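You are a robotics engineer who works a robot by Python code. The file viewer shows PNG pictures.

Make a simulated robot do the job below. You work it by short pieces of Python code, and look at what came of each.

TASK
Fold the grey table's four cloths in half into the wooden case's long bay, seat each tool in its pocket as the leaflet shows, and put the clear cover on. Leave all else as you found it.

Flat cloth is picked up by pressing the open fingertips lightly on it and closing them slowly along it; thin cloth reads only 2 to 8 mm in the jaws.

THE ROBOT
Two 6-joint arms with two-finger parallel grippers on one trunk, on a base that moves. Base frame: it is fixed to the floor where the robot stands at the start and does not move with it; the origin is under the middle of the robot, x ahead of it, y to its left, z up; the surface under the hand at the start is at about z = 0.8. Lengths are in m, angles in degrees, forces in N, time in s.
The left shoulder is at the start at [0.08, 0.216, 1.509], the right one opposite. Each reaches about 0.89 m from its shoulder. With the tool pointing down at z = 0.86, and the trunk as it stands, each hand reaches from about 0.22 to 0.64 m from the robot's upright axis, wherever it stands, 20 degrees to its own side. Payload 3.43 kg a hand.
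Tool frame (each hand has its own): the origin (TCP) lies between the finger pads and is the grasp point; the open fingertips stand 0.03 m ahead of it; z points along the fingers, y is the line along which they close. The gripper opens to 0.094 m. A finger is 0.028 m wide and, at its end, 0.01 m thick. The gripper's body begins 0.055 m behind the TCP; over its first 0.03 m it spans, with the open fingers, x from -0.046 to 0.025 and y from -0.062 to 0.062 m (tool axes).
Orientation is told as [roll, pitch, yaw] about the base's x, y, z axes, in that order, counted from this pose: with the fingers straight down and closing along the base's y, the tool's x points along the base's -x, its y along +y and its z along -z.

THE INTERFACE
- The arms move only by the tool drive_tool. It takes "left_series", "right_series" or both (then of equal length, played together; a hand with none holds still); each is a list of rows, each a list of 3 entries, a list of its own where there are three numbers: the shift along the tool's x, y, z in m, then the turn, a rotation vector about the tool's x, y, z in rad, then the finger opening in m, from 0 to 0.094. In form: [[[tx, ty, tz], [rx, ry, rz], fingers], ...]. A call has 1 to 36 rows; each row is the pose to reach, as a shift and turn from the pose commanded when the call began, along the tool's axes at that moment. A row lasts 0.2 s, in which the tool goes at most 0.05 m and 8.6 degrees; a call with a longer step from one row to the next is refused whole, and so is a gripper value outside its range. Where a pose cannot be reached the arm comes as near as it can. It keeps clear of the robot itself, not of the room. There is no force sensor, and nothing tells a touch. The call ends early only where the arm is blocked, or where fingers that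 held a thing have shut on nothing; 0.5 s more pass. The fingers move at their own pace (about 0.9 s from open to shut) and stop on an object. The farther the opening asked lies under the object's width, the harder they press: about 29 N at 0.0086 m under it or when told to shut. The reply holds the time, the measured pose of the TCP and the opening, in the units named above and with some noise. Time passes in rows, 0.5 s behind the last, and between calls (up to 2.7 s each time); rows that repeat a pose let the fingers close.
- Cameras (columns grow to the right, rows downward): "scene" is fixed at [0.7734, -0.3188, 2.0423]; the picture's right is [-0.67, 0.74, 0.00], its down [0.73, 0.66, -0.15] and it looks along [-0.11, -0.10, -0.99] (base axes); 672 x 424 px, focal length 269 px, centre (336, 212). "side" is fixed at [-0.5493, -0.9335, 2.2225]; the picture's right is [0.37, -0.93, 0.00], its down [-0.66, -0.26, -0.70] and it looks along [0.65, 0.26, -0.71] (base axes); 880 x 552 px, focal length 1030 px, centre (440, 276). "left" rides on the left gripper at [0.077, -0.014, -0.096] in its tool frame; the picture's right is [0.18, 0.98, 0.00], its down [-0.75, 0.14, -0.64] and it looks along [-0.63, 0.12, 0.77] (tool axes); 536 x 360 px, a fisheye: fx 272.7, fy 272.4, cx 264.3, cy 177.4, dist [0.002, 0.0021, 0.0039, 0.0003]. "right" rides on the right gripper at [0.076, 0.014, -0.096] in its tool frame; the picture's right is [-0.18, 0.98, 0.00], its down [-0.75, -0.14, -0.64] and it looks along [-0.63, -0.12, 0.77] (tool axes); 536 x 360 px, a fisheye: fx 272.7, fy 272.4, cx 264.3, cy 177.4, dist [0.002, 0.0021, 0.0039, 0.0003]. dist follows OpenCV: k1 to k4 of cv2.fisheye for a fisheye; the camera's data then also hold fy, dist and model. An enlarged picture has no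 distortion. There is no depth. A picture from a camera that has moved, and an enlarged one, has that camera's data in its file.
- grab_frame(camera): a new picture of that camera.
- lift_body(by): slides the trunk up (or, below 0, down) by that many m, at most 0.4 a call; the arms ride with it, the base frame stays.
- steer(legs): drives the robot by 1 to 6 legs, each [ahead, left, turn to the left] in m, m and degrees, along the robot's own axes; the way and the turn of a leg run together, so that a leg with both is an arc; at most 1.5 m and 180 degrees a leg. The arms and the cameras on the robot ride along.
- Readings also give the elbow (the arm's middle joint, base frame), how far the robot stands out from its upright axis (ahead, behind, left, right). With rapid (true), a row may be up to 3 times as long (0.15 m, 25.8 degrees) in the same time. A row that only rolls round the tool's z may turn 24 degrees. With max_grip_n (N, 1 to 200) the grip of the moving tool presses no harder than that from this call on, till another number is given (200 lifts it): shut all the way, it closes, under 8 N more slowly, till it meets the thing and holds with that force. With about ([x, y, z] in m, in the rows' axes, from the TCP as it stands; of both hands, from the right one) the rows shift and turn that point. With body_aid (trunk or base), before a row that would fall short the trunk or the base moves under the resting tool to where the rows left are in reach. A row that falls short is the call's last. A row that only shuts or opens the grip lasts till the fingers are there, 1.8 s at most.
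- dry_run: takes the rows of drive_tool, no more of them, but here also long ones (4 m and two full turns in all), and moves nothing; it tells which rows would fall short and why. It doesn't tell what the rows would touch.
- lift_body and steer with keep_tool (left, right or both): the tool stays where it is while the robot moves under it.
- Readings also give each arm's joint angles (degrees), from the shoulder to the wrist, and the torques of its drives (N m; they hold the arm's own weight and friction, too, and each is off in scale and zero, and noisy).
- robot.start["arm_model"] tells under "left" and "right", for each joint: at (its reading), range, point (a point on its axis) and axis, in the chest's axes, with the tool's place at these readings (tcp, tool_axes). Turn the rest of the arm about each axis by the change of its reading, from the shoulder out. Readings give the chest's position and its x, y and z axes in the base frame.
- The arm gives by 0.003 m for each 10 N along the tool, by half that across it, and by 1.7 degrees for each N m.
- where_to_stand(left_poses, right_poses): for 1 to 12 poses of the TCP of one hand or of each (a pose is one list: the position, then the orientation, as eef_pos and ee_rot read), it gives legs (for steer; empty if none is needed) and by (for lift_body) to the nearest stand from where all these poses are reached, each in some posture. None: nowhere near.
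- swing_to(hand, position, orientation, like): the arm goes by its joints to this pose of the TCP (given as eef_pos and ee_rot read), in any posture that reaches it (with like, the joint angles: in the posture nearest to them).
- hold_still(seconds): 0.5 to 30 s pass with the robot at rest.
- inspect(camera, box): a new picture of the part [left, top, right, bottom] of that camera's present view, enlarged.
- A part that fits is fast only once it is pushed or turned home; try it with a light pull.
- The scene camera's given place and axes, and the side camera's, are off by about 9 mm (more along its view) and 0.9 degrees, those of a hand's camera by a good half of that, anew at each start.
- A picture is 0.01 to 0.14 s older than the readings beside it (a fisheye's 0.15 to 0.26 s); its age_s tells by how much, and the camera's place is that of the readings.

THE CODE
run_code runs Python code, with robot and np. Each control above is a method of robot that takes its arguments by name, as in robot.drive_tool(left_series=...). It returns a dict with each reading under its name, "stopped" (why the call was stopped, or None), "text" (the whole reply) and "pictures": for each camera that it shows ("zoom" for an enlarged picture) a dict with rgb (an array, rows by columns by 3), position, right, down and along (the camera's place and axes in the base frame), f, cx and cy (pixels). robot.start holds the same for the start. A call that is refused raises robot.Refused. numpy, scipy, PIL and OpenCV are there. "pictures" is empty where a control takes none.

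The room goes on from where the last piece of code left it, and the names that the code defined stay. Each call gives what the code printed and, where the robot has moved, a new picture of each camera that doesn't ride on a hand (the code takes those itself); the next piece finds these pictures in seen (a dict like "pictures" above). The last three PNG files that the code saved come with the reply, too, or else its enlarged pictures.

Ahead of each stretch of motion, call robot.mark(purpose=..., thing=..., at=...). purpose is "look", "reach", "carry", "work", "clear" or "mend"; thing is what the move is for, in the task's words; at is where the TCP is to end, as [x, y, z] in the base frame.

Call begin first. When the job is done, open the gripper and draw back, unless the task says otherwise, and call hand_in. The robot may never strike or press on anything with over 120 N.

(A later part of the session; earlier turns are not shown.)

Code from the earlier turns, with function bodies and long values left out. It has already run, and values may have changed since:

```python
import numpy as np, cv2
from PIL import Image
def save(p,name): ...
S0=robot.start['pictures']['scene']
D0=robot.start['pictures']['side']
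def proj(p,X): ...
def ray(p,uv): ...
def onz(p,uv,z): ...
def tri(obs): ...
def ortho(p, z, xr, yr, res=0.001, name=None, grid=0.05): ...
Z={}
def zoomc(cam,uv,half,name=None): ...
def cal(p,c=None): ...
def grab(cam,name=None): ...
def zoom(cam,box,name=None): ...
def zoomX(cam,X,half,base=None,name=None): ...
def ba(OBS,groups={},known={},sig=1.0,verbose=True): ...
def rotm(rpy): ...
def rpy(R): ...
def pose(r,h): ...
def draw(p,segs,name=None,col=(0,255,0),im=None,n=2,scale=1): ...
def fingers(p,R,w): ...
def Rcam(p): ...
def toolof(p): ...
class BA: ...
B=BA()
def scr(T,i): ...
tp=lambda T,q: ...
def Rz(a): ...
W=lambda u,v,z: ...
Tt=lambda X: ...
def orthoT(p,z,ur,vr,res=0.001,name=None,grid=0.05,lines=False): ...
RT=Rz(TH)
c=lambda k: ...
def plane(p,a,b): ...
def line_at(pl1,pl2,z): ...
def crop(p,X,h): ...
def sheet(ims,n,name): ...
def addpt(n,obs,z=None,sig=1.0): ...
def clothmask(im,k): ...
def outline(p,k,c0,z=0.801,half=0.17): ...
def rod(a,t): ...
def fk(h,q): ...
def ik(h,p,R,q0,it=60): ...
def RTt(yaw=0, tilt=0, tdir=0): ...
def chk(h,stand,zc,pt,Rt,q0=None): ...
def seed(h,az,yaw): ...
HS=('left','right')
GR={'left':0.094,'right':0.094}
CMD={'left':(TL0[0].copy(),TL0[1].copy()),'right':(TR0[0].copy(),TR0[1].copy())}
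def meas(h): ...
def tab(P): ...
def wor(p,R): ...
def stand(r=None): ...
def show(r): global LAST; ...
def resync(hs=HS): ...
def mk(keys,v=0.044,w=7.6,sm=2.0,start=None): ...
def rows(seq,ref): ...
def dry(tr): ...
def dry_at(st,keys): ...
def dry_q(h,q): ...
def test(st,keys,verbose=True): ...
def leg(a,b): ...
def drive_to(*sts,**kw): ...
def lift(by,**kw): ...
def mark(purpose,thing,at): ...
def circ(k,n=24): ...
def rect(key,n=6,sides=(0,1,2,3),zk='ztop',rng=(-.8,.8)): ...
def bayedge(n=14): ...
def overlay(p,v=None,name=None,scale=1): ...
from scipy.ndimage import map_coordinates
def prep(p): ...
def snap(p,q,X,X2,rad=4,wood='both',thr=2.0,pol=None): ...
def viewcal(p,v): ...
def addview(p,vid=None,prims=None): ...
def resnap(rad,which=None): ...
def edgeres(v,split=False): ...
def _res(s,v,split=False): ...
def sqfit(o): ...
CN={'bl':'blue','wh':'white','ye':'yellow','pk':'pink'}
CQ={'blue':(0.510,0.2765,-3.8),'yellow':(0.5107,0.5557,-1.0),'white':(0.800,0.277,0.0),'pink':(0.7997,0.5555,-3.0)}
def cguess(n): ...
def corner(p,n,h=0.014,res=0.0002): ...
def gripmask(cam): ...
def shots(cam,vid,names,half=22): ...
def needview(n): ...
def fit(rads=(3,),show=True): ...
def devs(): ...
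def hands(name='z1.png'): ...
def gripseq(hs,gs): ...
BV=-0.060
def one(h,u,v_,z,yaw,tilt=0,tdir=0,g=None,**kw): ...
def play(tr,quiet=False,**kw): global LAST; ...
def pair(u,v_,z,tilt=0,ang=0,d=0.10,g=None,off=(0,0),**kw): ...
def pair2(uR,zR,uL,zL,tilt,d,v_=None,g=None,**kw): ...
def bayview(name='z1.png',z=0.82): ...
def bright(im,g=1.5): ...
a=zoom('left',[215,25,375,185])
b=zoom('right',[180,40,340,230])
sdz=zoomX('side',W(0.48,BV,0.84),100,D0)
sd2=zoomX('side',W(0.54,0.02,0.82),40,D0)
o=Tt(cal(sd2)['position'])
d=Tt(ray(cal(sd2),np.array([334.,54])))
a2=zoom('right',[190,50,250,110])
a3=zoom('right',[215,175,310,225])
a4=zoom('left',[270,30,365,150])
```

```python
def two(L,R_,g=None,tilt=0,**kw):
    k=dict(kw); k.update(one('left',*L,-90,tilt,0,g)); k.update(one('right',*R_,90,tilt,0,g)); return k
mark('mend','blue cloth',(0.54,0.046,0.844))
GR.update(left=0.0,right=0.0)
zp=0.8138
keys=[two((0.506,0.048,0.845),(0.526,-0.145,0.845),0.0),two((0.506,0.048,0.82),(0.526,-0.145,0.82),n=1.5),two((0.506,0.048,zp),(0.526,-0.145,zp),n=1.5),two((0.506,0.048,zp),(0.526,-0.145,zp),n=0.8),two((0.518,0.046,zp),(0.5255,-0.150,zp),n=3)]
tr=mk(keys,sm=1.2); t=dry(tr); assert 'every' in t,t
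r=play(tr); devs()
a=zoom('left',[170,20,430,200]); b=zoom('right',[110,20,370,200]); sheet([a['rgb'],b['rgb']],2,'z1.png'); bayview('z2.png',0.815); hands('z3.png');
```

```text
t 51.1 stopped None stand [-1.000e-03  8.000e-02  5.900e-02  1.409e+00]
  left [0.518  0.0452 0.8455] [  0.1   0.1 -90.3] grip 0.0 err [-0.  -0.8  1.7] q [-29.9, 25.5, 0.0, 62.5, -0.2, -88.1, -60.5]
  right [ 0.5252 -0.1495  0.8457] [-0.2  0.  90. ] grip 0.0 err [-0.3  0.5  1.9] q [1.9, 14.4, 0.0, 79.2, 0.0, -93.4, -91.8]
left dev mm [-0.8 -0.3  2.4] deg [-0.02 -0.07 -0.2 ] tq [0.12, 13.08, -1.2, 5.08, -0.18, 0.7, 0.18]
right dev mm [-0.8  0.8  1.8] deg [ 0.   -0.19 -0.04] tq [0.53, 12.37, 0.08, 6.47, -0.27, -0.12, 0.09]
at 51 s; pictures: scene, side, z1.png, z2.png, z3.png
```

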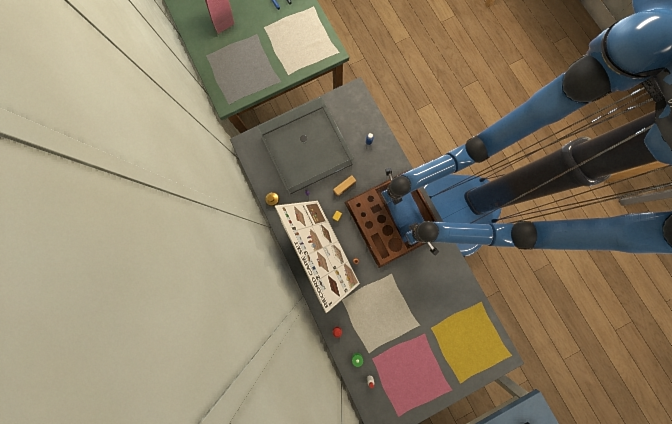

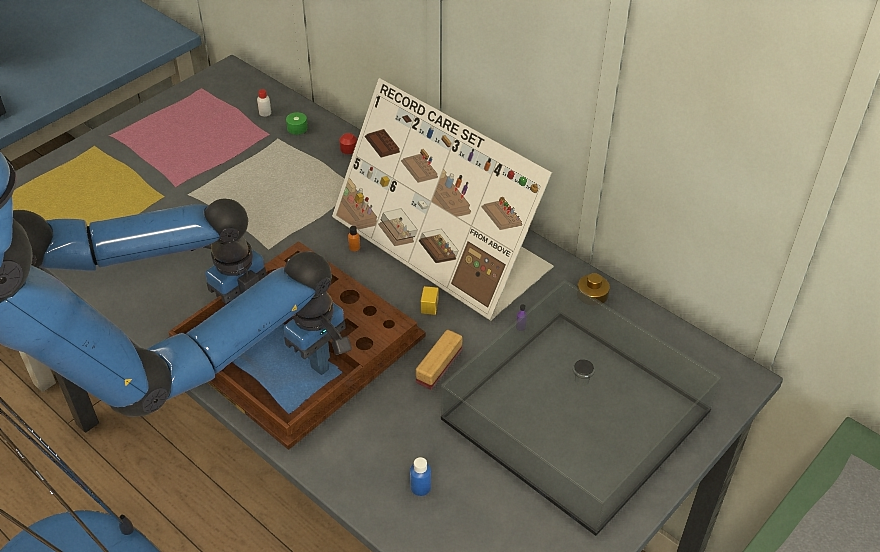

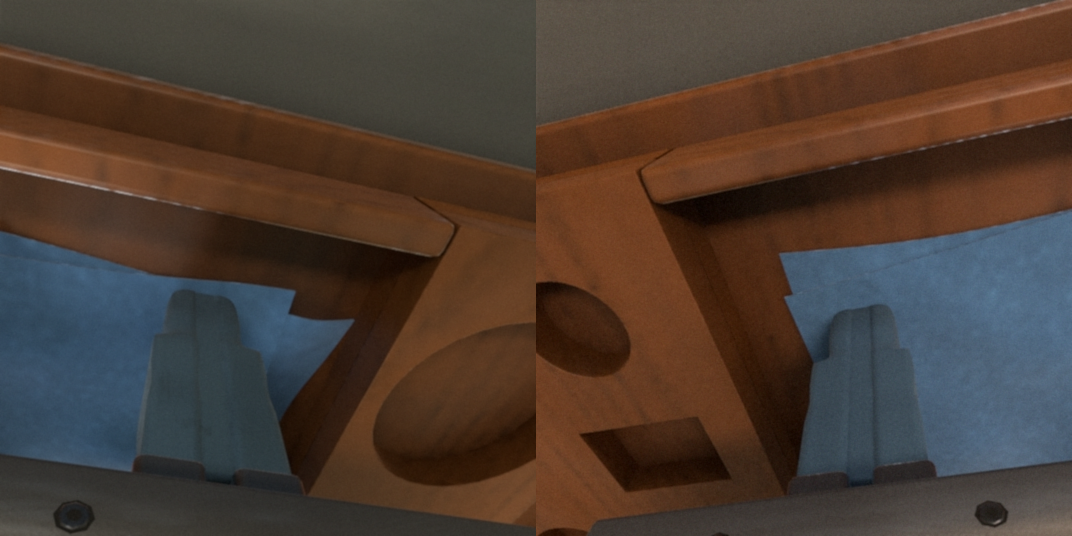

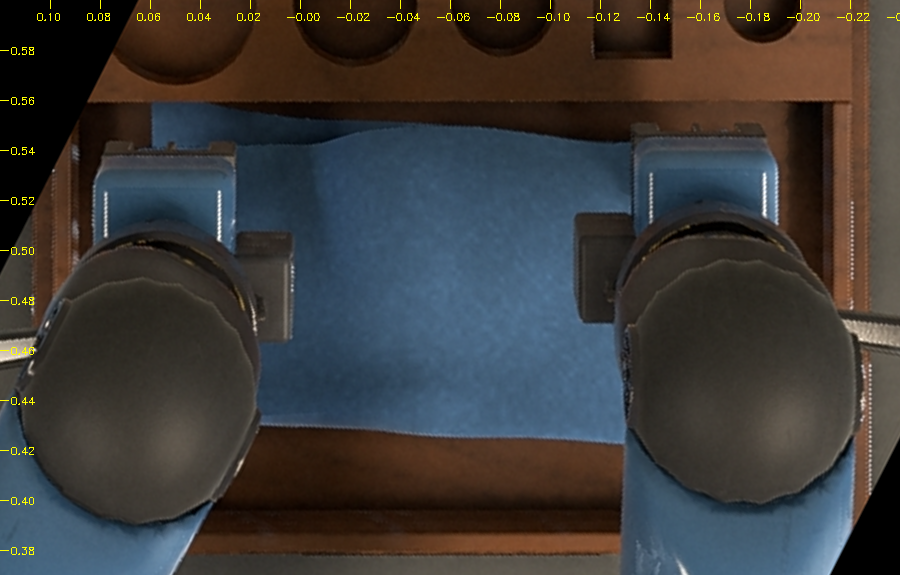

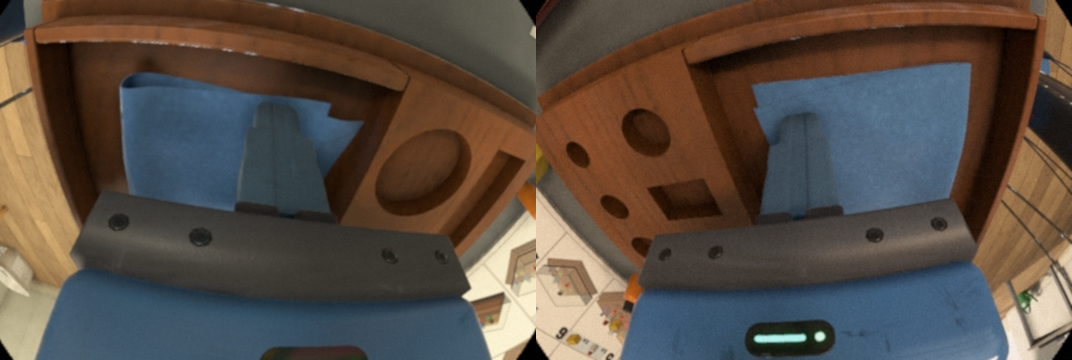

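```python
print('left top,low',np.round(Tt(onz(cal(a),np.array([(295,290),(355,319)],float),0.8145)),4))
print('right top,low',np.round(Tt(onz(cal(b),np.array([(784-536,297),(779-536,253)],float),0.8135)),4))
```

```text
left top,low [[0.5446 0.0651 0.8145]
 [0.5667 0.0595 0.8145]]
right top,low [[ 0.5491 -0.1702  0.8135]
 [ 0.5464 -0.1844  0.8135]]
at 51 s; pictures: none, as the robot has not moved
```

```python
mark('mend','blue cloth',(0.537,0.043,0.844))
keys=[two((0.537,0.043,zp),(0.5245,-0.162,zp),n=5),two((0.537,0.043,zp),(0.5245,-0.162,zp),n=1),two((0.537,0.043,0.825),(0.5245,-0.162,0.825),n=1.5)]
tr=mk(keys,sm=1.0); r=play(tr,) if False else None
keys+=[two((0.53,0.043,0.885),(0.525,-0.158,0.885),0.062,n=2.5)]
tr=mk(keys,sm=1.0); r=play(tr)
hands('z1.png'); 
```

```text
t 53.9 stopped None stand [0.    0.08  0.054 1.409]
  left [0.5304 0.0426 0.9135] [ -0.1   0.2 -90. ] grip 0.062 err [ 0.4 -0.4 -1.5] q [-29.4, 27.1, 0.0, 72.4, -0.1, -99.6, -60.6]
  right [ 0.525  -0.1581  0.9158] [-0.3  0.1 90. ] grip 0.062 err [-0.  -0.1  0.8] q [2.9, 14.9, 0.0, 91.2, -0.1, -105.9, -92.9]
at 54 s; pictures: scene, side, z1.png
```

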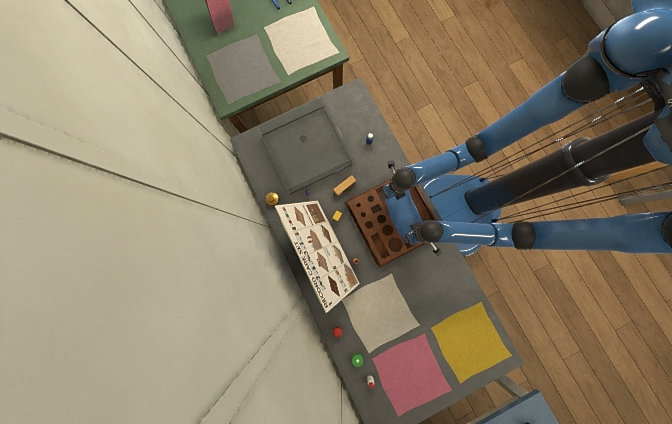

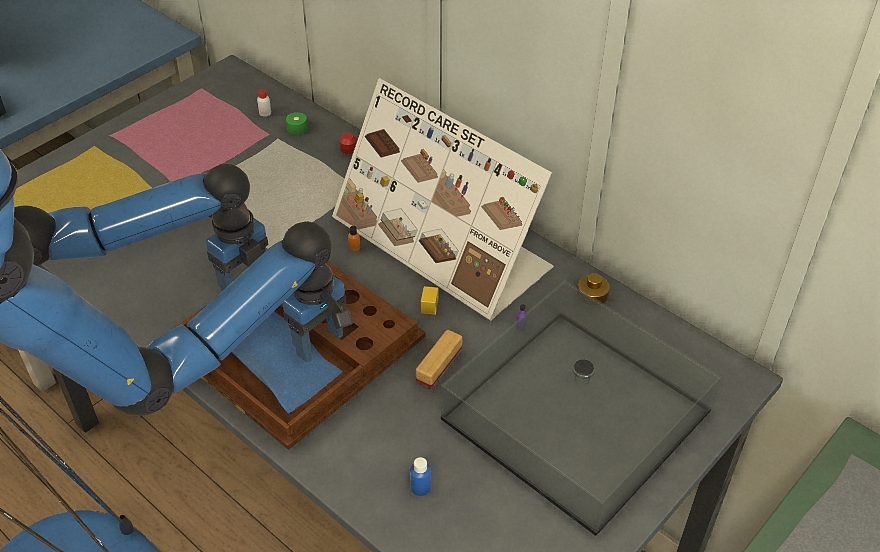

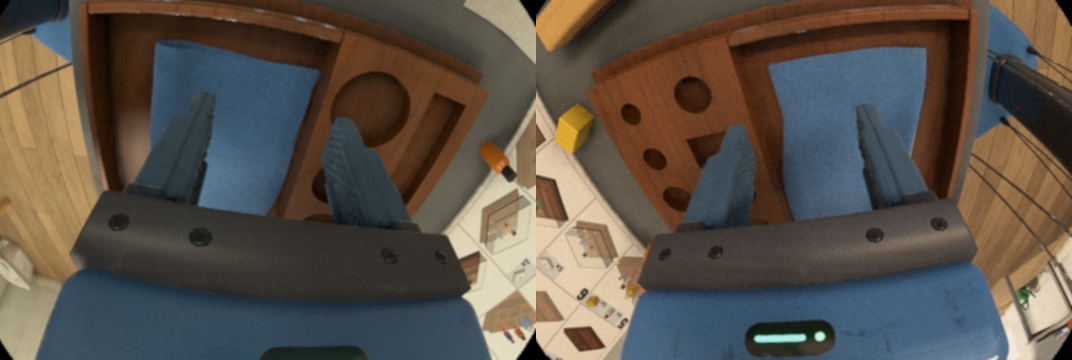

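```python
addview(zoom('right',[50,40,215,200]),'r5',['white','purple','orange','yellow','far','lr','bay']); addview(zoom('left',[320,30,490,180]),'l5',['brass','brush','far','lr'])
addview(zoomX('side',W(0.64,-0.1,0.84),80,D0),None,['white','purple','orange','yellow','blue','brush','far'])
fit((4,3)); print([(len(r),round(float(np.median(np.abs(r)))*0.8,2)) for r in edgeres(B.v,True)])
for k in('zt','ztop','V_r5','V_l5','P_white','P_brass'): print(k,np.round(B.v[k],4))
def edges_of(p,k):
    c=CQ[k]; A=Rz(np.radians(c[2]))[:2,:2]; out={}
    q=cal(p)
    for dv in(-0.107,-0.089,0.089,0.107):
        e=[]
        for s in(-1,1):
            us=np.linspace(-0.015,0.015,301); prof=0
            for w in np.linspace(-.003,.003,5):
                X=np.c_[np.c_[s*0.125+us*s,np.full(301,dv+w)]@A.T+c[:2],np.full(301,0.801)]@RT.T; uv=proj(q,X)
                prof=prof+np.stack([map_coordinates(np.asarray(p['rgb'])[...,i].astype(float),[uv[:,1],uv[:,0]],order=1) for i in range(3)],1)
            ci,co=prof[:30].mean(0),prof[-30:].mean(0); a=(prof-co)@(ci-co)/np.sum((ci-co)**2); e.append(s*(0.125+us[np.argmax(a<0.5)]))
        out[dv]=e
    return out
for k in('yellow','white','pink'):
    p=zoomX('scene',W(CQ[k][0],CQ[k][1],0.8),46,S0); Z['sc_'+k]=p; e=edges_of(p,k)
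    print(k,{dv:(round(x[1]-x[0],4),round((x[0]+x[1])/2,4)) for dv,x in e.items()},np.round(sqfit(outline(p,k,CQ[k],z=0.801,half=0.145)),4))
    print('  corners mid L,R',[np.round((cguess(n+'N'+s)+cguess(n+'F'+s))/2,4) for n in[[a for a in CN if CN[a]==k][0]] for s in'LR'])
```

```text
scene [-4.2 -5.8 11.7] [ 0.11 -0.74 -0.22] sd [2.1 1.9 1. ] [0.09 0.1  0.04]
side [2.4 1.8 3.6] [-0.54  0.2   0.03] sd [1.2 1.2 1.4] [0.04 0.04 0.03]
left [-4.7  5.8  4.5] [ 0.25  0.12 -0.6 ] sd [0.1 0.3 0.5] [0.05 0.04 0.05]
right [-2.1  2.6 -9.6] [-0.31  0.34  0.01] sd [0.1 0.3 0.5] [0.05 0.04 0.04]
cost 148.30454164285717 2161
[(231, 0.16), (247, 0.11), (248, 0.11), (126, 0.1), (163, 0.12), (241, 0.21), (57, 0.17), (36, 0.18), (49, 0.13), (115, 0.09), (57, 0.18), (93, 0.14), (44, 0.33), (106, 0.09)]
zt [0.8012]
ztop [0.8399]
V_r5 [ 0.0001 -0.0002  0.0001 -0.     -0.      0.0002]
V_l5 [-0.0001 -0.0001 -0.0001 -0.     -0.0002  0.    ]
P_white [ 0.6036 -0.1818  0.0152]
P_brass [0.603  0.0477 0.0313]
yellow {-0.107: (np.float64(0.2499), np.float64(-0.0041)), -0.089: (np.float64(0.247), np.float64(-0.0035)), 0.089: (np.float64(0.2466), np.float64(-0.0049)), 0.107: (np.float64(0.2491), np.float64(-0.0067))} [ 0.5082  0.5565 -0.9048  0.1239  0.1239]
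  corners mid L,R [array([0.5035, 0.684 ]), array([0.504 , 0.4353])]
white {-0.107: (np.float64(0.2496), np.float64(-0.0033)), -0.089: (np.float64(0.2466), np.float64(-0.0027)), 0.089: (np.float64(0.2467), np.float64(-0.0042)), 0.107: (np.float64(0.2491), np.float64(-0.0062))} [0.7979 0.278  0.051  0.1233 0.1236]
  corners mid L,R [array([0.7911, 0.4053]), array([0.7958, 0.1567])]
pink {-0.107: (np.float64(0.2499), np.float64(-0.0036)), -0.089: (np.float64(0.2468), np.float64(-0.0031)), 0.089: (np.float64(0.2463), np.float64(-0.0046)), 0.107: (np.float64(0.2486), np.float64(-0.0065))} [ 0.7975  0.5568 -2.9115  0.1238  0.1238]
  corners mid L,R [array([0.797 , 0.6842]), array([0.7894, 0.436 ])]
at 54 s; pictures: 412_zoom.png, 413_zoom.png, 414_zoom.png
```

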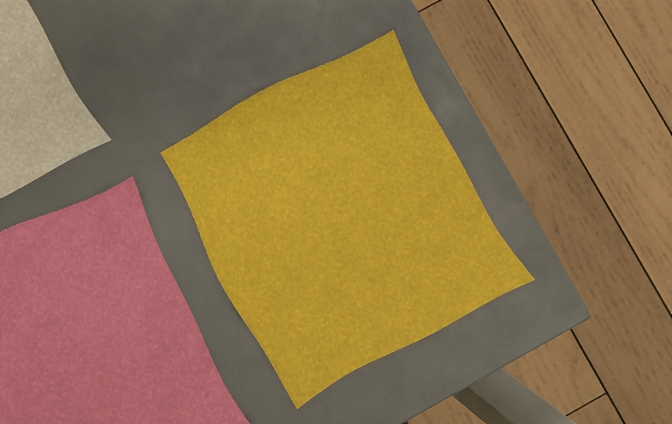

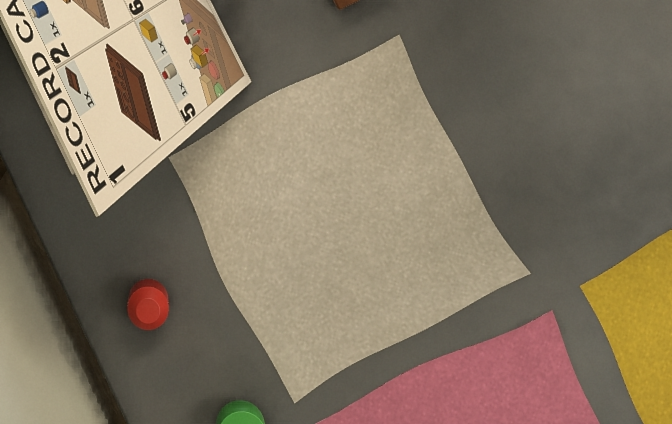

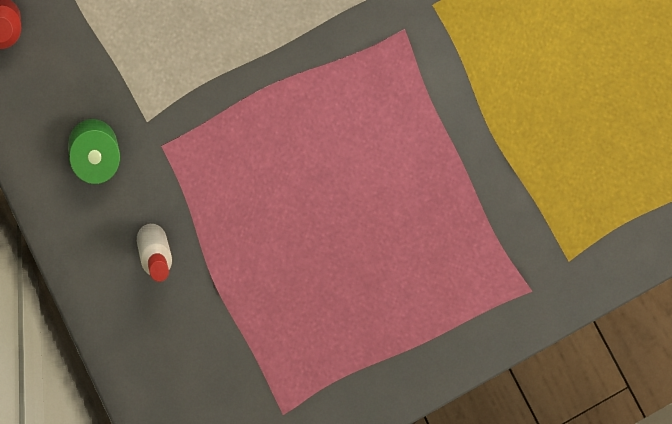

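```python
CQ.update(yellow=(0.5082,0.5565,-0.9),white=(0.7979,0.278,0.05),pink=(0.7975,0.5568,-2.9))
def gripline(k):
    c=CQ[k]; A=Rz(np.radians(c[2]))[:2,:2]; L=c[:2]+A@np.array([-0.0025,0.098]); R_=c[:2]+A@np.array([-0.001,-0.098])
    m=(L+R_)/2; return m[0],m[1],-np.degrees(np.arctan2(L[0]-R_[0],L[1]-R_[1]))
D=dict(d=0.098)
cy=gripline('yellow'); print(cy)
mark('reach','yellow cloth',(cy[0],cy[1],0.83))
drive_to((0.03,0.33,0))
tr=mk([pair(cy[0],cy[1]-0.06,0.87,0,cy[2],g=0.06,**D),pair(cy[0],cy[1],0.825,0,cy[2],**D)]); t=dry(tr); assert 'every' in t,t
r=play(tr); devs(); hands()
for cam in HS: print(cam,[(n,np.round(g,4).tolist(),np.round(1000*(g-cguess(n)),1).tolist()) for _,n,_,g in shots(cam,'x',['yeNL','yeNR','yeFL','yeFR'],30)])
```

```text
(np.float64(0.5064502158931571), np.float64(0.5565274878052957), np.float64(-0.4615204518346326))
t 56.2 stopped None stand [ 0.03   0.334 -0.149  1.409]
  left [0.5603 0.294  0.9132] [ -0.1   0.1 -90.2] grip 0.062 err [ 0.9 -0.4 -0.7] q [-29.4, 27.1, 0.0, 72.3, -0.1, -99.5, -60.6]
  right [0.5544 0.0932 0.9158] [-0.2  0.2 89.8] grip 0.062 err [ 0.5 -0.1 -0. ] q [3.0, 14.9, 0.0, 91.2, 0.0, -105.8, -92.9]
t 58.9 stopped None stand [ 0.03   0.332 -0.173  1.409]
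  left [0.5081 0.653  0.8554] [  0.1   0.2 -90.7] grip 0.062 err [ 0.9 -1.6  0.4] q [15.0, 8.7, 0.0, 88.7, -0.2, -97.3, -105.6]
  right [0.5057 0.4572 0.8553] [-0.3  0.1 89.7] grip 0.062 err [ 0.1 -1.3  0.3] q [-41.0, 28.8, 0.0, 59.1, -0.3, -87.8, -48.9]
left dev mm [ 0.  -1.1  1.3] deg [ 0.06 -0.01 -0.22] tq [-0.46, 11.24, -1.35, 6.58, -0.05, 0.12, 0.19]
right dev mm [-0.4 -1.2  0.3] deg [-0.11 -0.2   0.13] tq [0.59, 17.78, 0.14, 7.32, 0.09, -0.13, 0.01]
left [('yeNL', [0.3789, 0.6883], [1.3, 3.2]), ('yeFL', [0.6273, 0.6861], [-2.1, 3.2])]
right [('yeNR', [0.3787, 0.4363], [0.7, -0.1]), ('yeFR', [0.6289, 0.4347], [-1.1, 0.4])]
at 59 s; pictures: scene, side, z1.png
```

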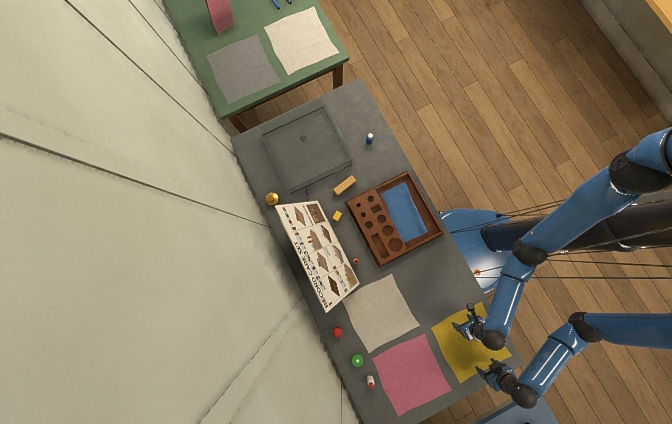

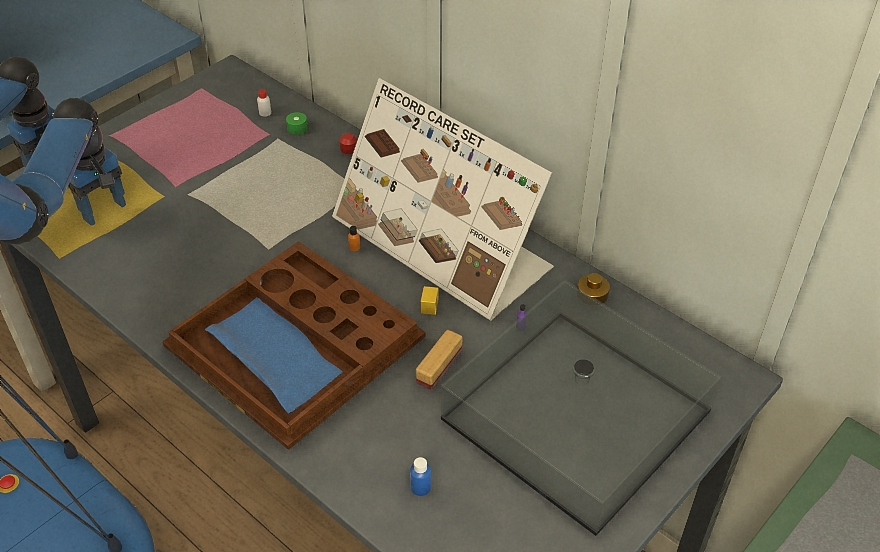

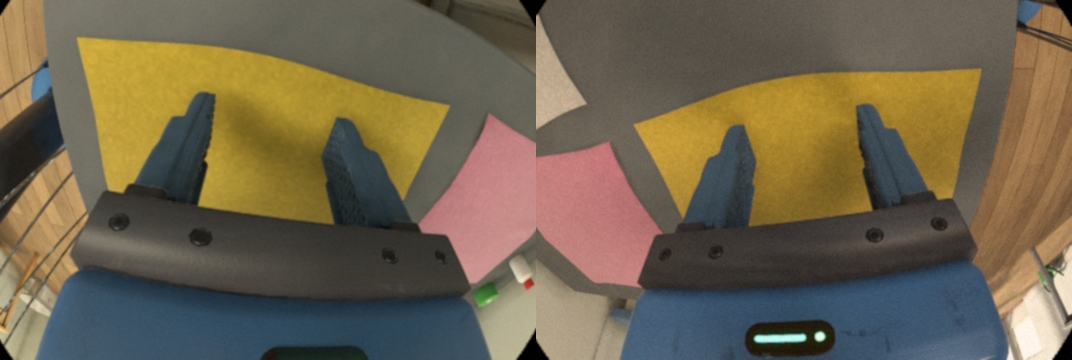

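```python
def resync_soft(hs=HS):
    for h in hs:
        p,R=meas(h); p[2]=(p[2]+CMD[h][0][2])/2; CMD[h]=(p,R)
def pinch(c,zp=0.7995,dv=0.0):
    tr=mk([pair(c[0],c[1]+dv,0.806,0,c[2],n=1.2,**D),pair(c[0],c[1]+dv,zp,0,c[2],n=1.5,**D)],sm=1.0)
    gs=list(np.linspace(0.054,0.006,9))+[0.0]*3
    for h in HS:
        p,R,_=tr[h][-1]
        tr[h]+=[(p+np.array([0,0,0.0008*(i+1)/len(gs)]),R,float(g)) for i,g in enumerate(gs)]
    return play(tr)
def ridge(name='z2.png'):
    a=zoom('left',[225,60,345,170]); b=zoom('right',[205,65,325,175]); sheet([bright(a['rgb'],1.2),bright(b['rgb'],1.2)],2,name)
resync_soft()
mark('work','yellow cloth',(cy[0],cy[1],0.83))
r=pinch(cy,dv=0.001); devs(); hands(); ridge()
```

```text
t 64.4 stopped None stand [ 0.029  0.332 -0.173  1.409]
  left [0.5087 0.6549 0.8311] [ -0.1   0.2 -90.2] grip 0.002 err [ 1.5 -0.6  0.8] q [15.2, 9.1, 0.0, 83.8, -0.2, -93.0, -105.2]
  right [0.5062 0.4593 0.8313] [-0.2 -0.4 89.7] grip 0.002 err [ 0.6 -0.2  1. ] q [-40.9, 30.0, 0.0, 52.6, 0.2, -82.2, -49.0]
left dev mm [ 0.7 -0.   1.7] deg [0.05 0.14 0.3 ] tq [-0.33, 10.46, -0.96, 6.18, -0.16, -0.01, 0.14]
right dev mm [ 0.1 -0.1  0.9] deg [ 0.44 -0.14  0.15] tq [0.44, 15.11, 0.11, 5.21, -0.1, -0.44, 0.07]
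at 64 s; pictures: scene, side, z1.png, z2.png
```

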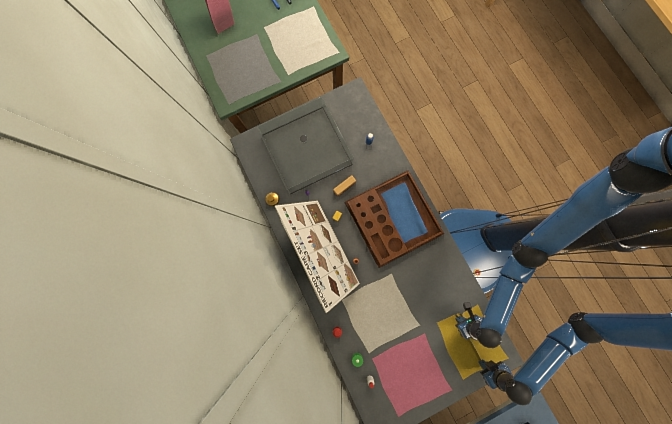

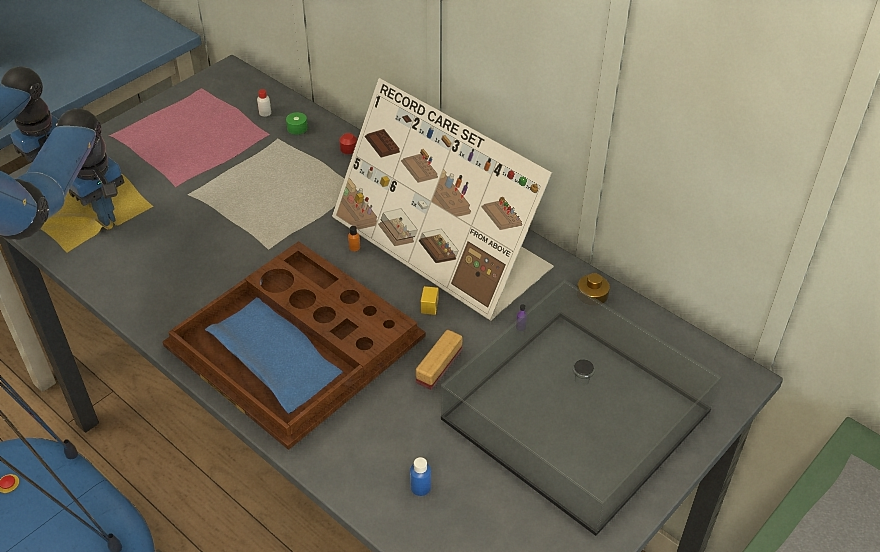

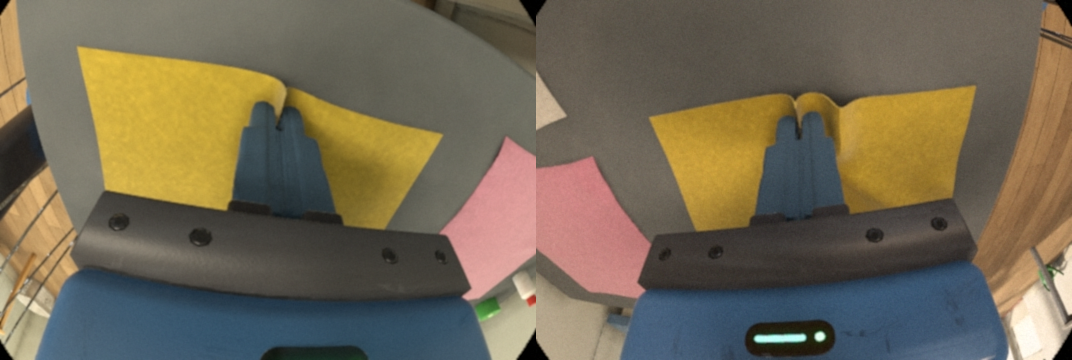

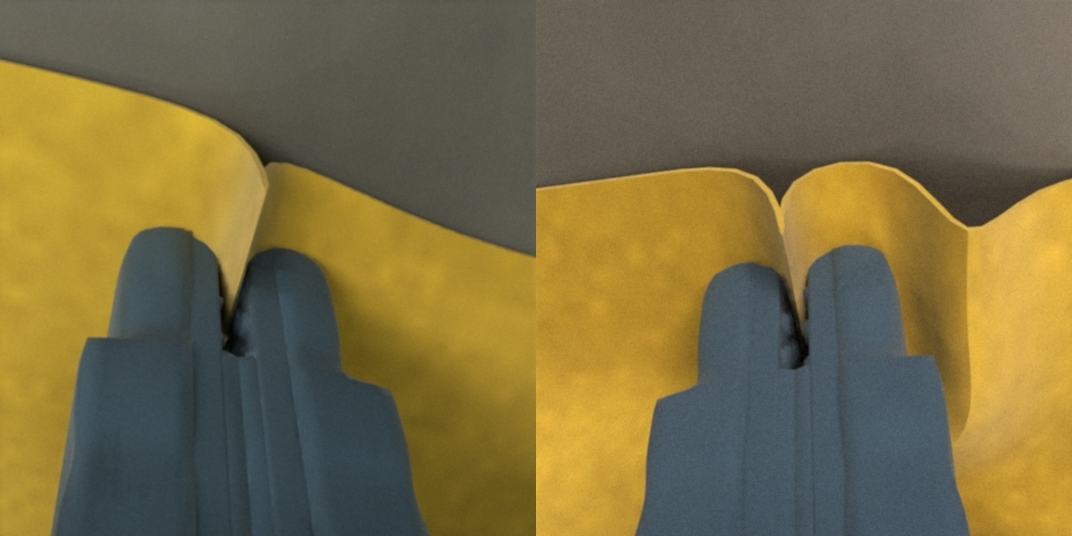

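```python
l=grab('left'); r_=grab('right')
print('L near,far',np.round(Tt(onz(cal(l),np.array([(77,46),(443,134)],float),0.8012)),4))
print('R far,near',np.round(Tt(onz(cal(r_),np.array([(649-536,117),(976-536,85)],float),0.8012)),4))
print([np.round(cguess(n),4) for n in('yeNL','yeFL','yeFR','yeNR')])
orthoT(zoomX('scene',W(0.51,0.556,0.8),46,S0),0.801,(0.34,0.68),(0.38,0.73),0.0005,'z1.png',0.02)
zoomX('side',W(0.5,0.48,0.8),55,D0,'z2.png'); zoom('right',[150,50,450,210],'z3.png');
```

```text
L near,far [[0.3964 0.6895 0.8012]
 [0.6119 0.6761 0.8012]]
R far,near [[0.5947 0.4265 0.8012]
 [0.3987 0.4402 0.8012]]
[array([0.3776, 0.6851]), array([0.6294, 0.6829]), array([0.63  , 0.4342]), array([0.3781, 0.4364])]
at 64 s; pictures: z1.png, z2.png, z3.png
```

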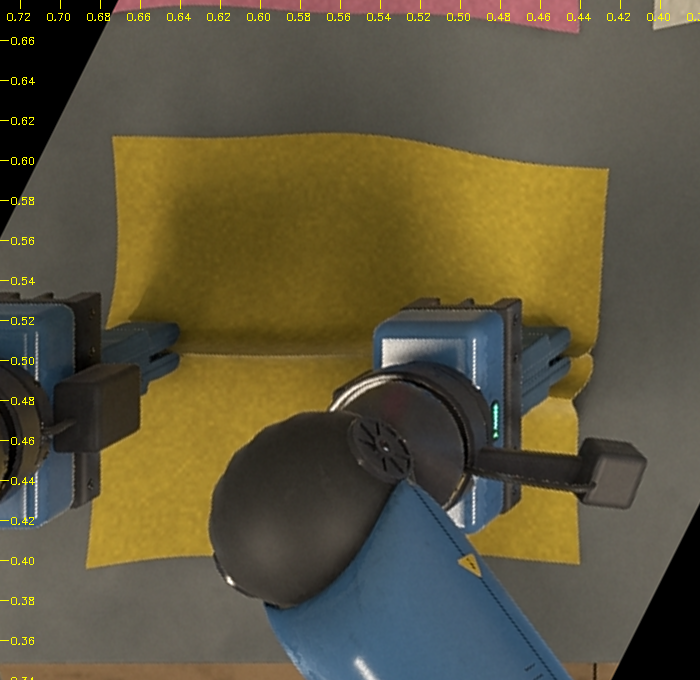

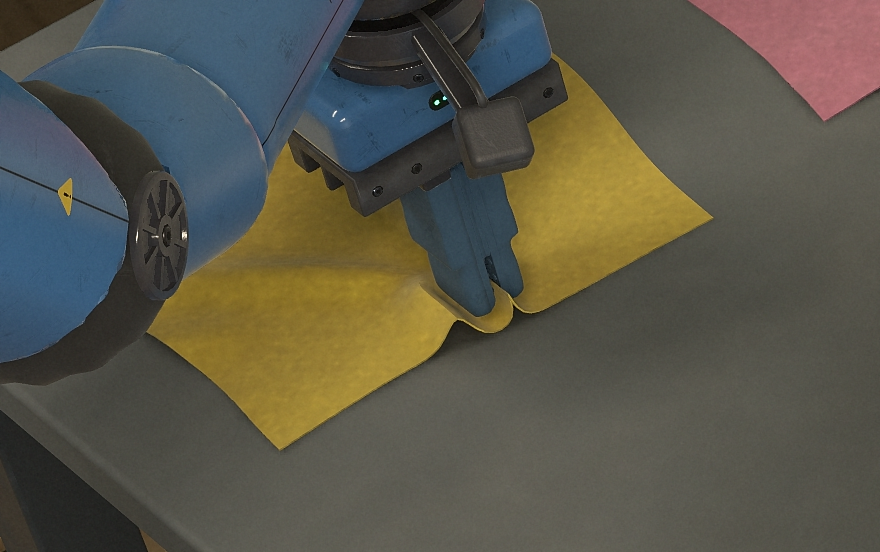

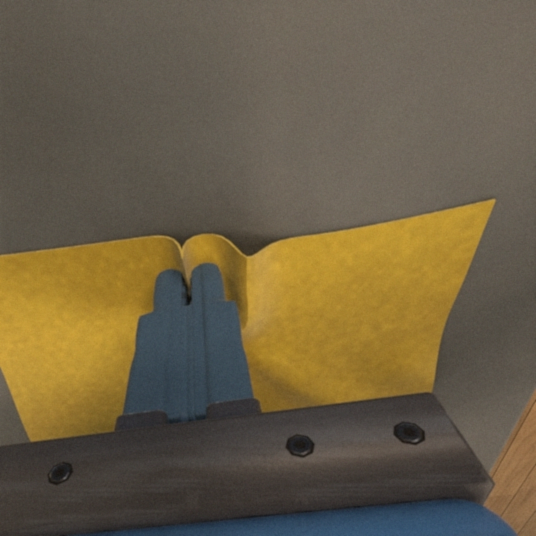

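```python
mark('mend','yellow cloth',(0.525,0.459,0.83))
p0,R0_=tab(CMD['right']); v0=p0[1]; yaw=90+cy[2]
print(p0)
keys=[one('right',p0[0]+0.020,v0,0.8003,yaw,g=0.0,n=4),one('right',p0[0]+0.022,v0,0.7998,yaw,g=0.0,n=0.5)]
tr=mk(keys,sm=1.0)
for i,g in enumerate(np.linspace(0.008,0.038,6)):
    k=one('right',p0[0]+0.022+g/2,v0,0.7998,yaw,g=float(g)); tr['right'].append(k['right'])
tr['right']+=[one('right',p0[0]+0.043,v0,z,yaw,g=0.038)['right'] for z in(0.7998,0.7999,0.803,0.81,0.815)]
r=play(tr); devs(); hands()
orthoT(zoomX('scene',W(0.51,0.556,0.8),46,S0),0.801,(0.34,0.68),(0.38,0.73),0.0005,'z2.png',0.02)
zoomX('side',W(0.5,0.48,0.8),55,D0,'z3.png');
```

```text
[0.50566083 0.45953067 0.8303    ]
t 68.3 stopped None stand [ 0.03   0.332 -0.173  1.409]
  left [0.509  0.6548 0.8311] [ -0.1   0.2 -90.2] grip 0.002 err [ 1.8 -0.7  0.8] q [15.2, 9.1, 0.0, 83.8, -0.2, -93.0, -105.2]
  right [0.5492 0.4587 0.8451] [ 0.1 -0.1 89.4] grip 0.0374 err [ 0.5 -0.8  0.1] q [-38.0, 38.2, 0.0, 40.8, 0.2, -79.0, -51.6]
left dev mm [ 0.9 -0.2  1.7] deg [0.05 0.17 0.31] tq [-0.13, 10.48, -1.29, 6.35, -0.11, 0.11, 0.14]
right dev mm [ 0.2 -0.6 -0. ] deg [ 0.17  0.19 -0.16] tq [0.17, 19.95, 0.11, 6.98, 0.01, -0.11, 0.04]
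at 68 s; pictures: scene, side, z1.png, z2.png, z3.png
```

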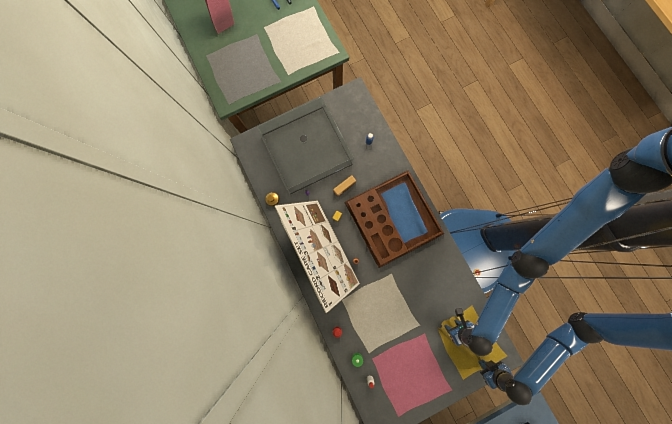

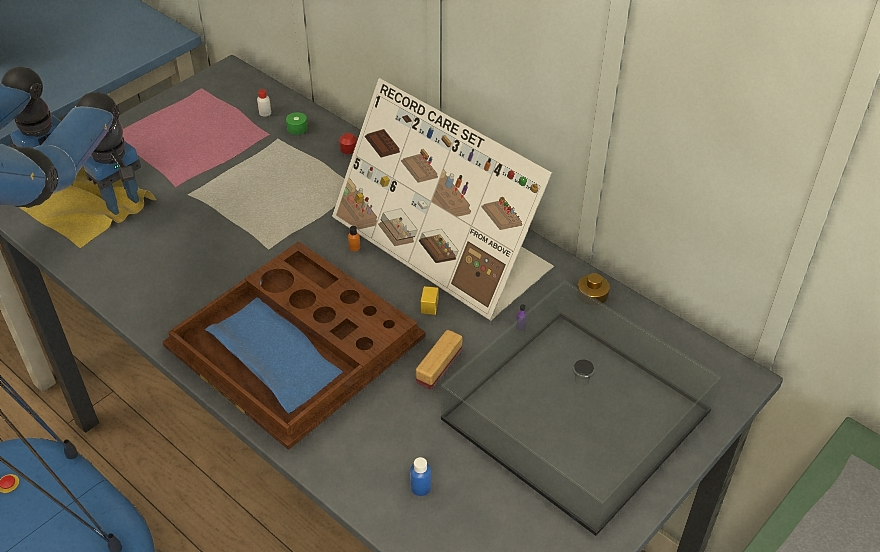

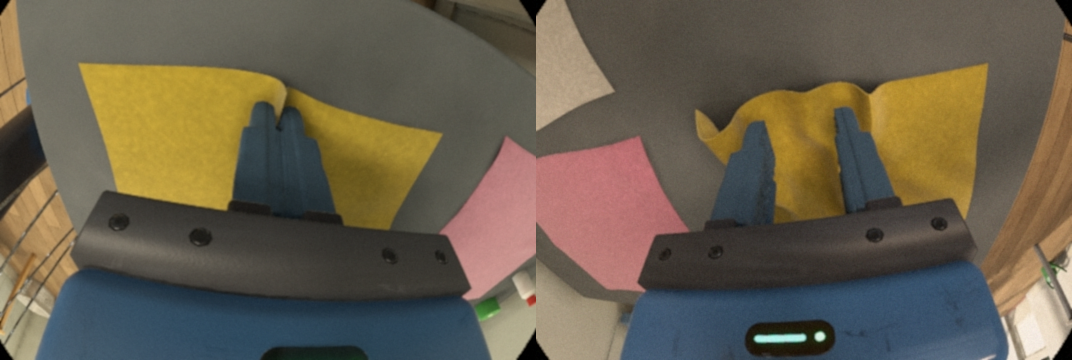

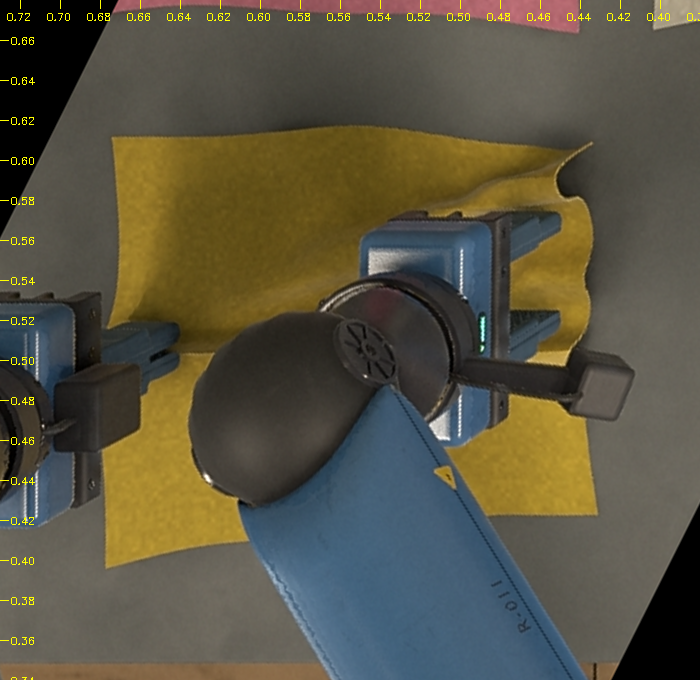

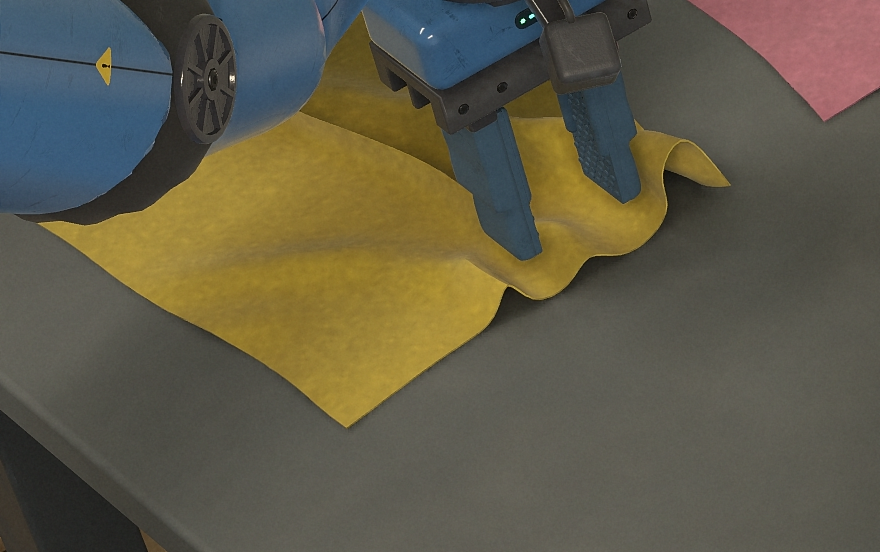

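```python
sd=zoomX('side',W(0.5,0.48,0.8),55,D0); rz=zoom('right',[150,40,465,170],'z1.png'); r_=grab('right')
pts=[((347,428),(452,64)),((487,329),(351,82)),((508,286),(336,94)),((540,299),(302,82)),((598,256),(267,93)),((640,248),(240,92)),((683,139),(184,131)),((731,186),(160,109))]
E=[]
for a_,b_ in pts:
    X,res=tri([(cal(sd),a_),(cal(r_),b_)]); E.append(Tt(X)); print(np.round(E[-1],4),res)
E=np.array(E); print(np.round(np.r_[0,np.cumsum(np.linalg.norm(np.diff(E,axis=0),axis=1))],4))
zoom('right',[230,70,380,230],'z2.png'); zoom('left',[200,60,400,230],'z3.png');
```

```text
[0.4233 0.4322 0.801 ] [array([-0.6, -0.3]), array([-0.2, -0.3])]
[0.4943 0.4401 0.8   ] [array([-0.3, -0.1]), array([-0.1, -0.1])]
[0.5075 0.4395 0.8149] [array([-1.3, -0.4]), array([-0.7, -0.7])]
[0.5215 0.4387 0.7981] [array([6.4, 0.9]), array([3.5, 2.4])]
[0.5453 0.4353 0.808 ] [array([-3.2,  0. ]), array([-2., -1.])]
[0.5619 0.4339 0.8015] [array([-5.7,  1.1]), array([-3.8, -1. ])]
[0.5907 0.4343 0.8381] [array([-9.7,  7.3]), array([-9.5,  1.9])]
[0.6101 0.4327 0.8047] [array([-0.2,  0.2]), array([-0.2,  0.1])]
[0.     0.0714 0.0914 0.1133 0.1393 0.1572 0.2037 0.2423]
at 68 s; pictures: z1.png, z2.png, z3.png
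```

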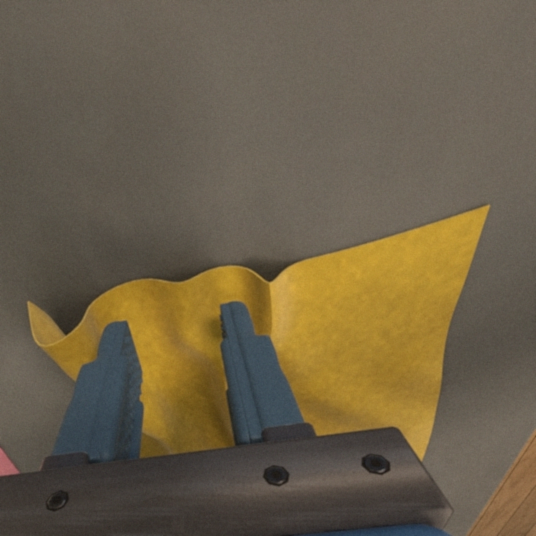

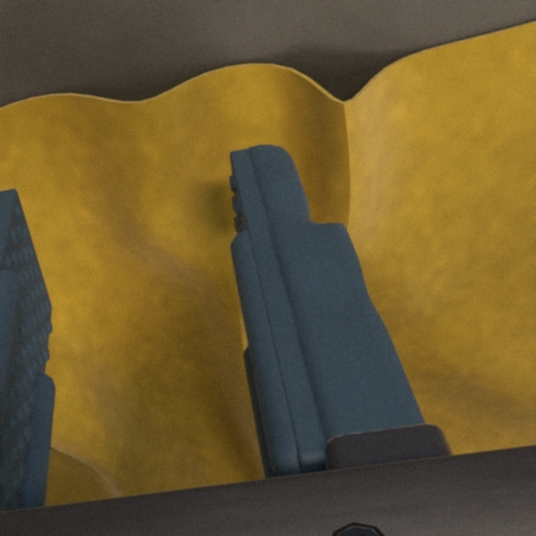

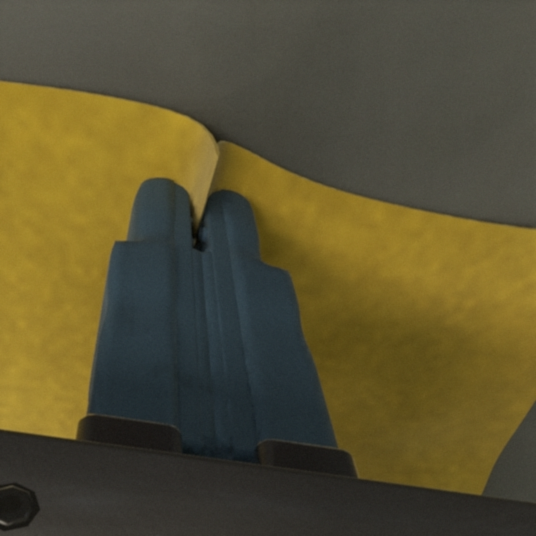

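```python
def contrast(im,lo=2,hi=98):
    g=cv2.cvtColor(np.asarray(im).astype(np.uint8),cv2.COLOR_RGB2GRAY).astype(float); m=(im[...,0].astype(int)-im[...,2])>50
    a,b=np.percentile(g[m],[lo,hi]); g=np.clip((cv2.GaussianBlur(g,(0,0),1.2)-a)/(b-a),0,1)*255
    return np.where(m[...,None],np.stack([g]*3,-1),im).astype(np.uint8)
rz=zoom('right',[200,60,380,230]); q=dict(rz); q['rgb']=contrast(rz['rgb'])
a=orthoT(q,0.806,(0.47,0.60),(0.42,0.56),0.00025,None,0.01)
sz=zoomX('side',W(0.53,0.5,0.805),36,D0); q2=dict(sz); q2['rgb']=contrast(sz['rgb']); save(q2,'z2.png')
lz=zoom('left',[130,120,430,230]); q3=dict(lz); q3['rgb']=contrast(lz['rgb'])
sheet([a,q['rgb']],2,'z1.png')
```

```text
at 68 s; pictures: z2.png, z1.png
```

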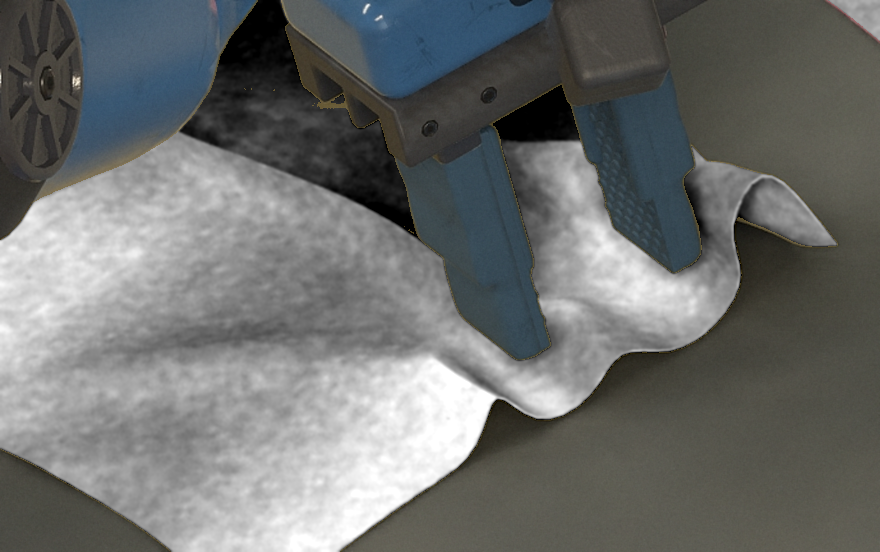

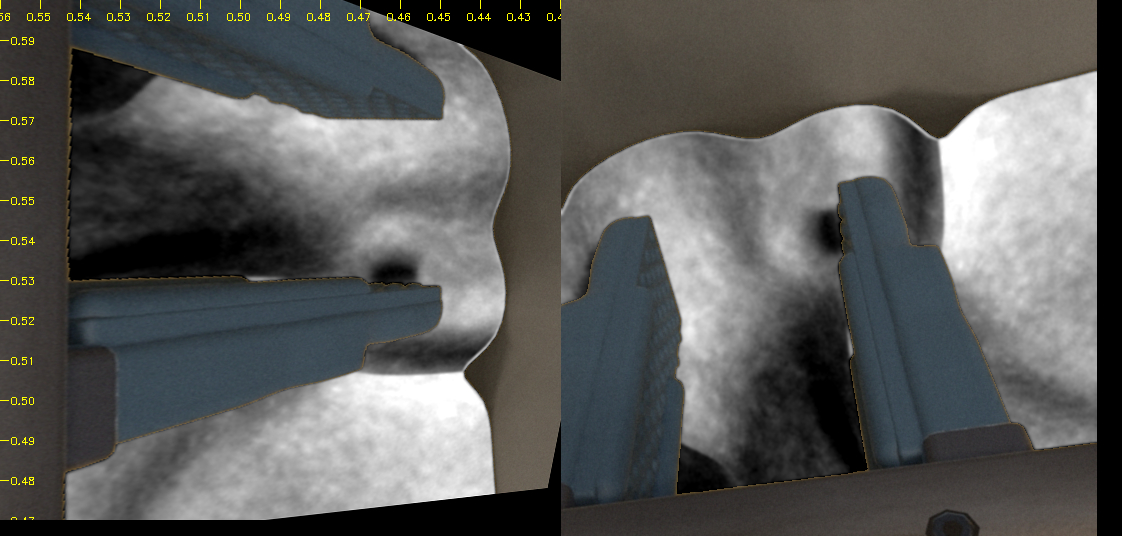

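```python
resync_soft(('right',))
mark('mend','yellow cloth',(0.533,0.468,0.83))
tr=mk([one('right',0.533,0.468,0.818,94,g=0.028,n=3),one('right',0.533,0.468,0.806,94,n=2),one('right',0.533,0.468,0.7992,94,n=2)],sm=1.0)
p,R,_=tr['right'][-1]; gs=[0.028,0.024,0.020,0.016,0.012,0.006,0,0,0]
tr['right']+=[(p+np.array([0,0,0.0008*(i+1)/len(gs)]),R,float(g)) for i,g in enumerate(gs)]
r=play(tr); devs(); hands()
sd=zoomX('side',W(0.52,0.48,0.8),50,D0,'z2.png'); zoom('right',[150,40,465,190],'z3.png');
```

```text
t 77.2 stopped None stand [ 0.029  0.332 -0.173  1.409]
  left [0.5088 0.6546 0.8311] [ -0.1   0.2 -90.2] grip 0.002 err [ 1.5 -0.9  0.8] q [15.2, 9.1, 0.0, 83.8, -0.2, -92.9, -105.2]
  right [0.5332 0.4686 0.831 ] [ 0.   0.2 94. ] grip 0.0082 err [0.2 0.6 1. ] q [-40.0, 37.9, 0.0, 38.6, -0.1, -76.6, -54.2]
left dev mm [ 0.6 -0.4  1.7] deg [0.03 0.12 0.32] tq [-0.09, 10.41, -0.92, 6.54, -0.25, 0.01, 0.05]
right dev mm [-0.3  0.6  0.9] deg [-0.12  0.03 -0.03] tq [0.35, 18.72, 0.16, 5.95, -0.05, 0.09, 0.06]
at 77 s; pictures: scene, side, z1.png, z2.png, z3.png
```

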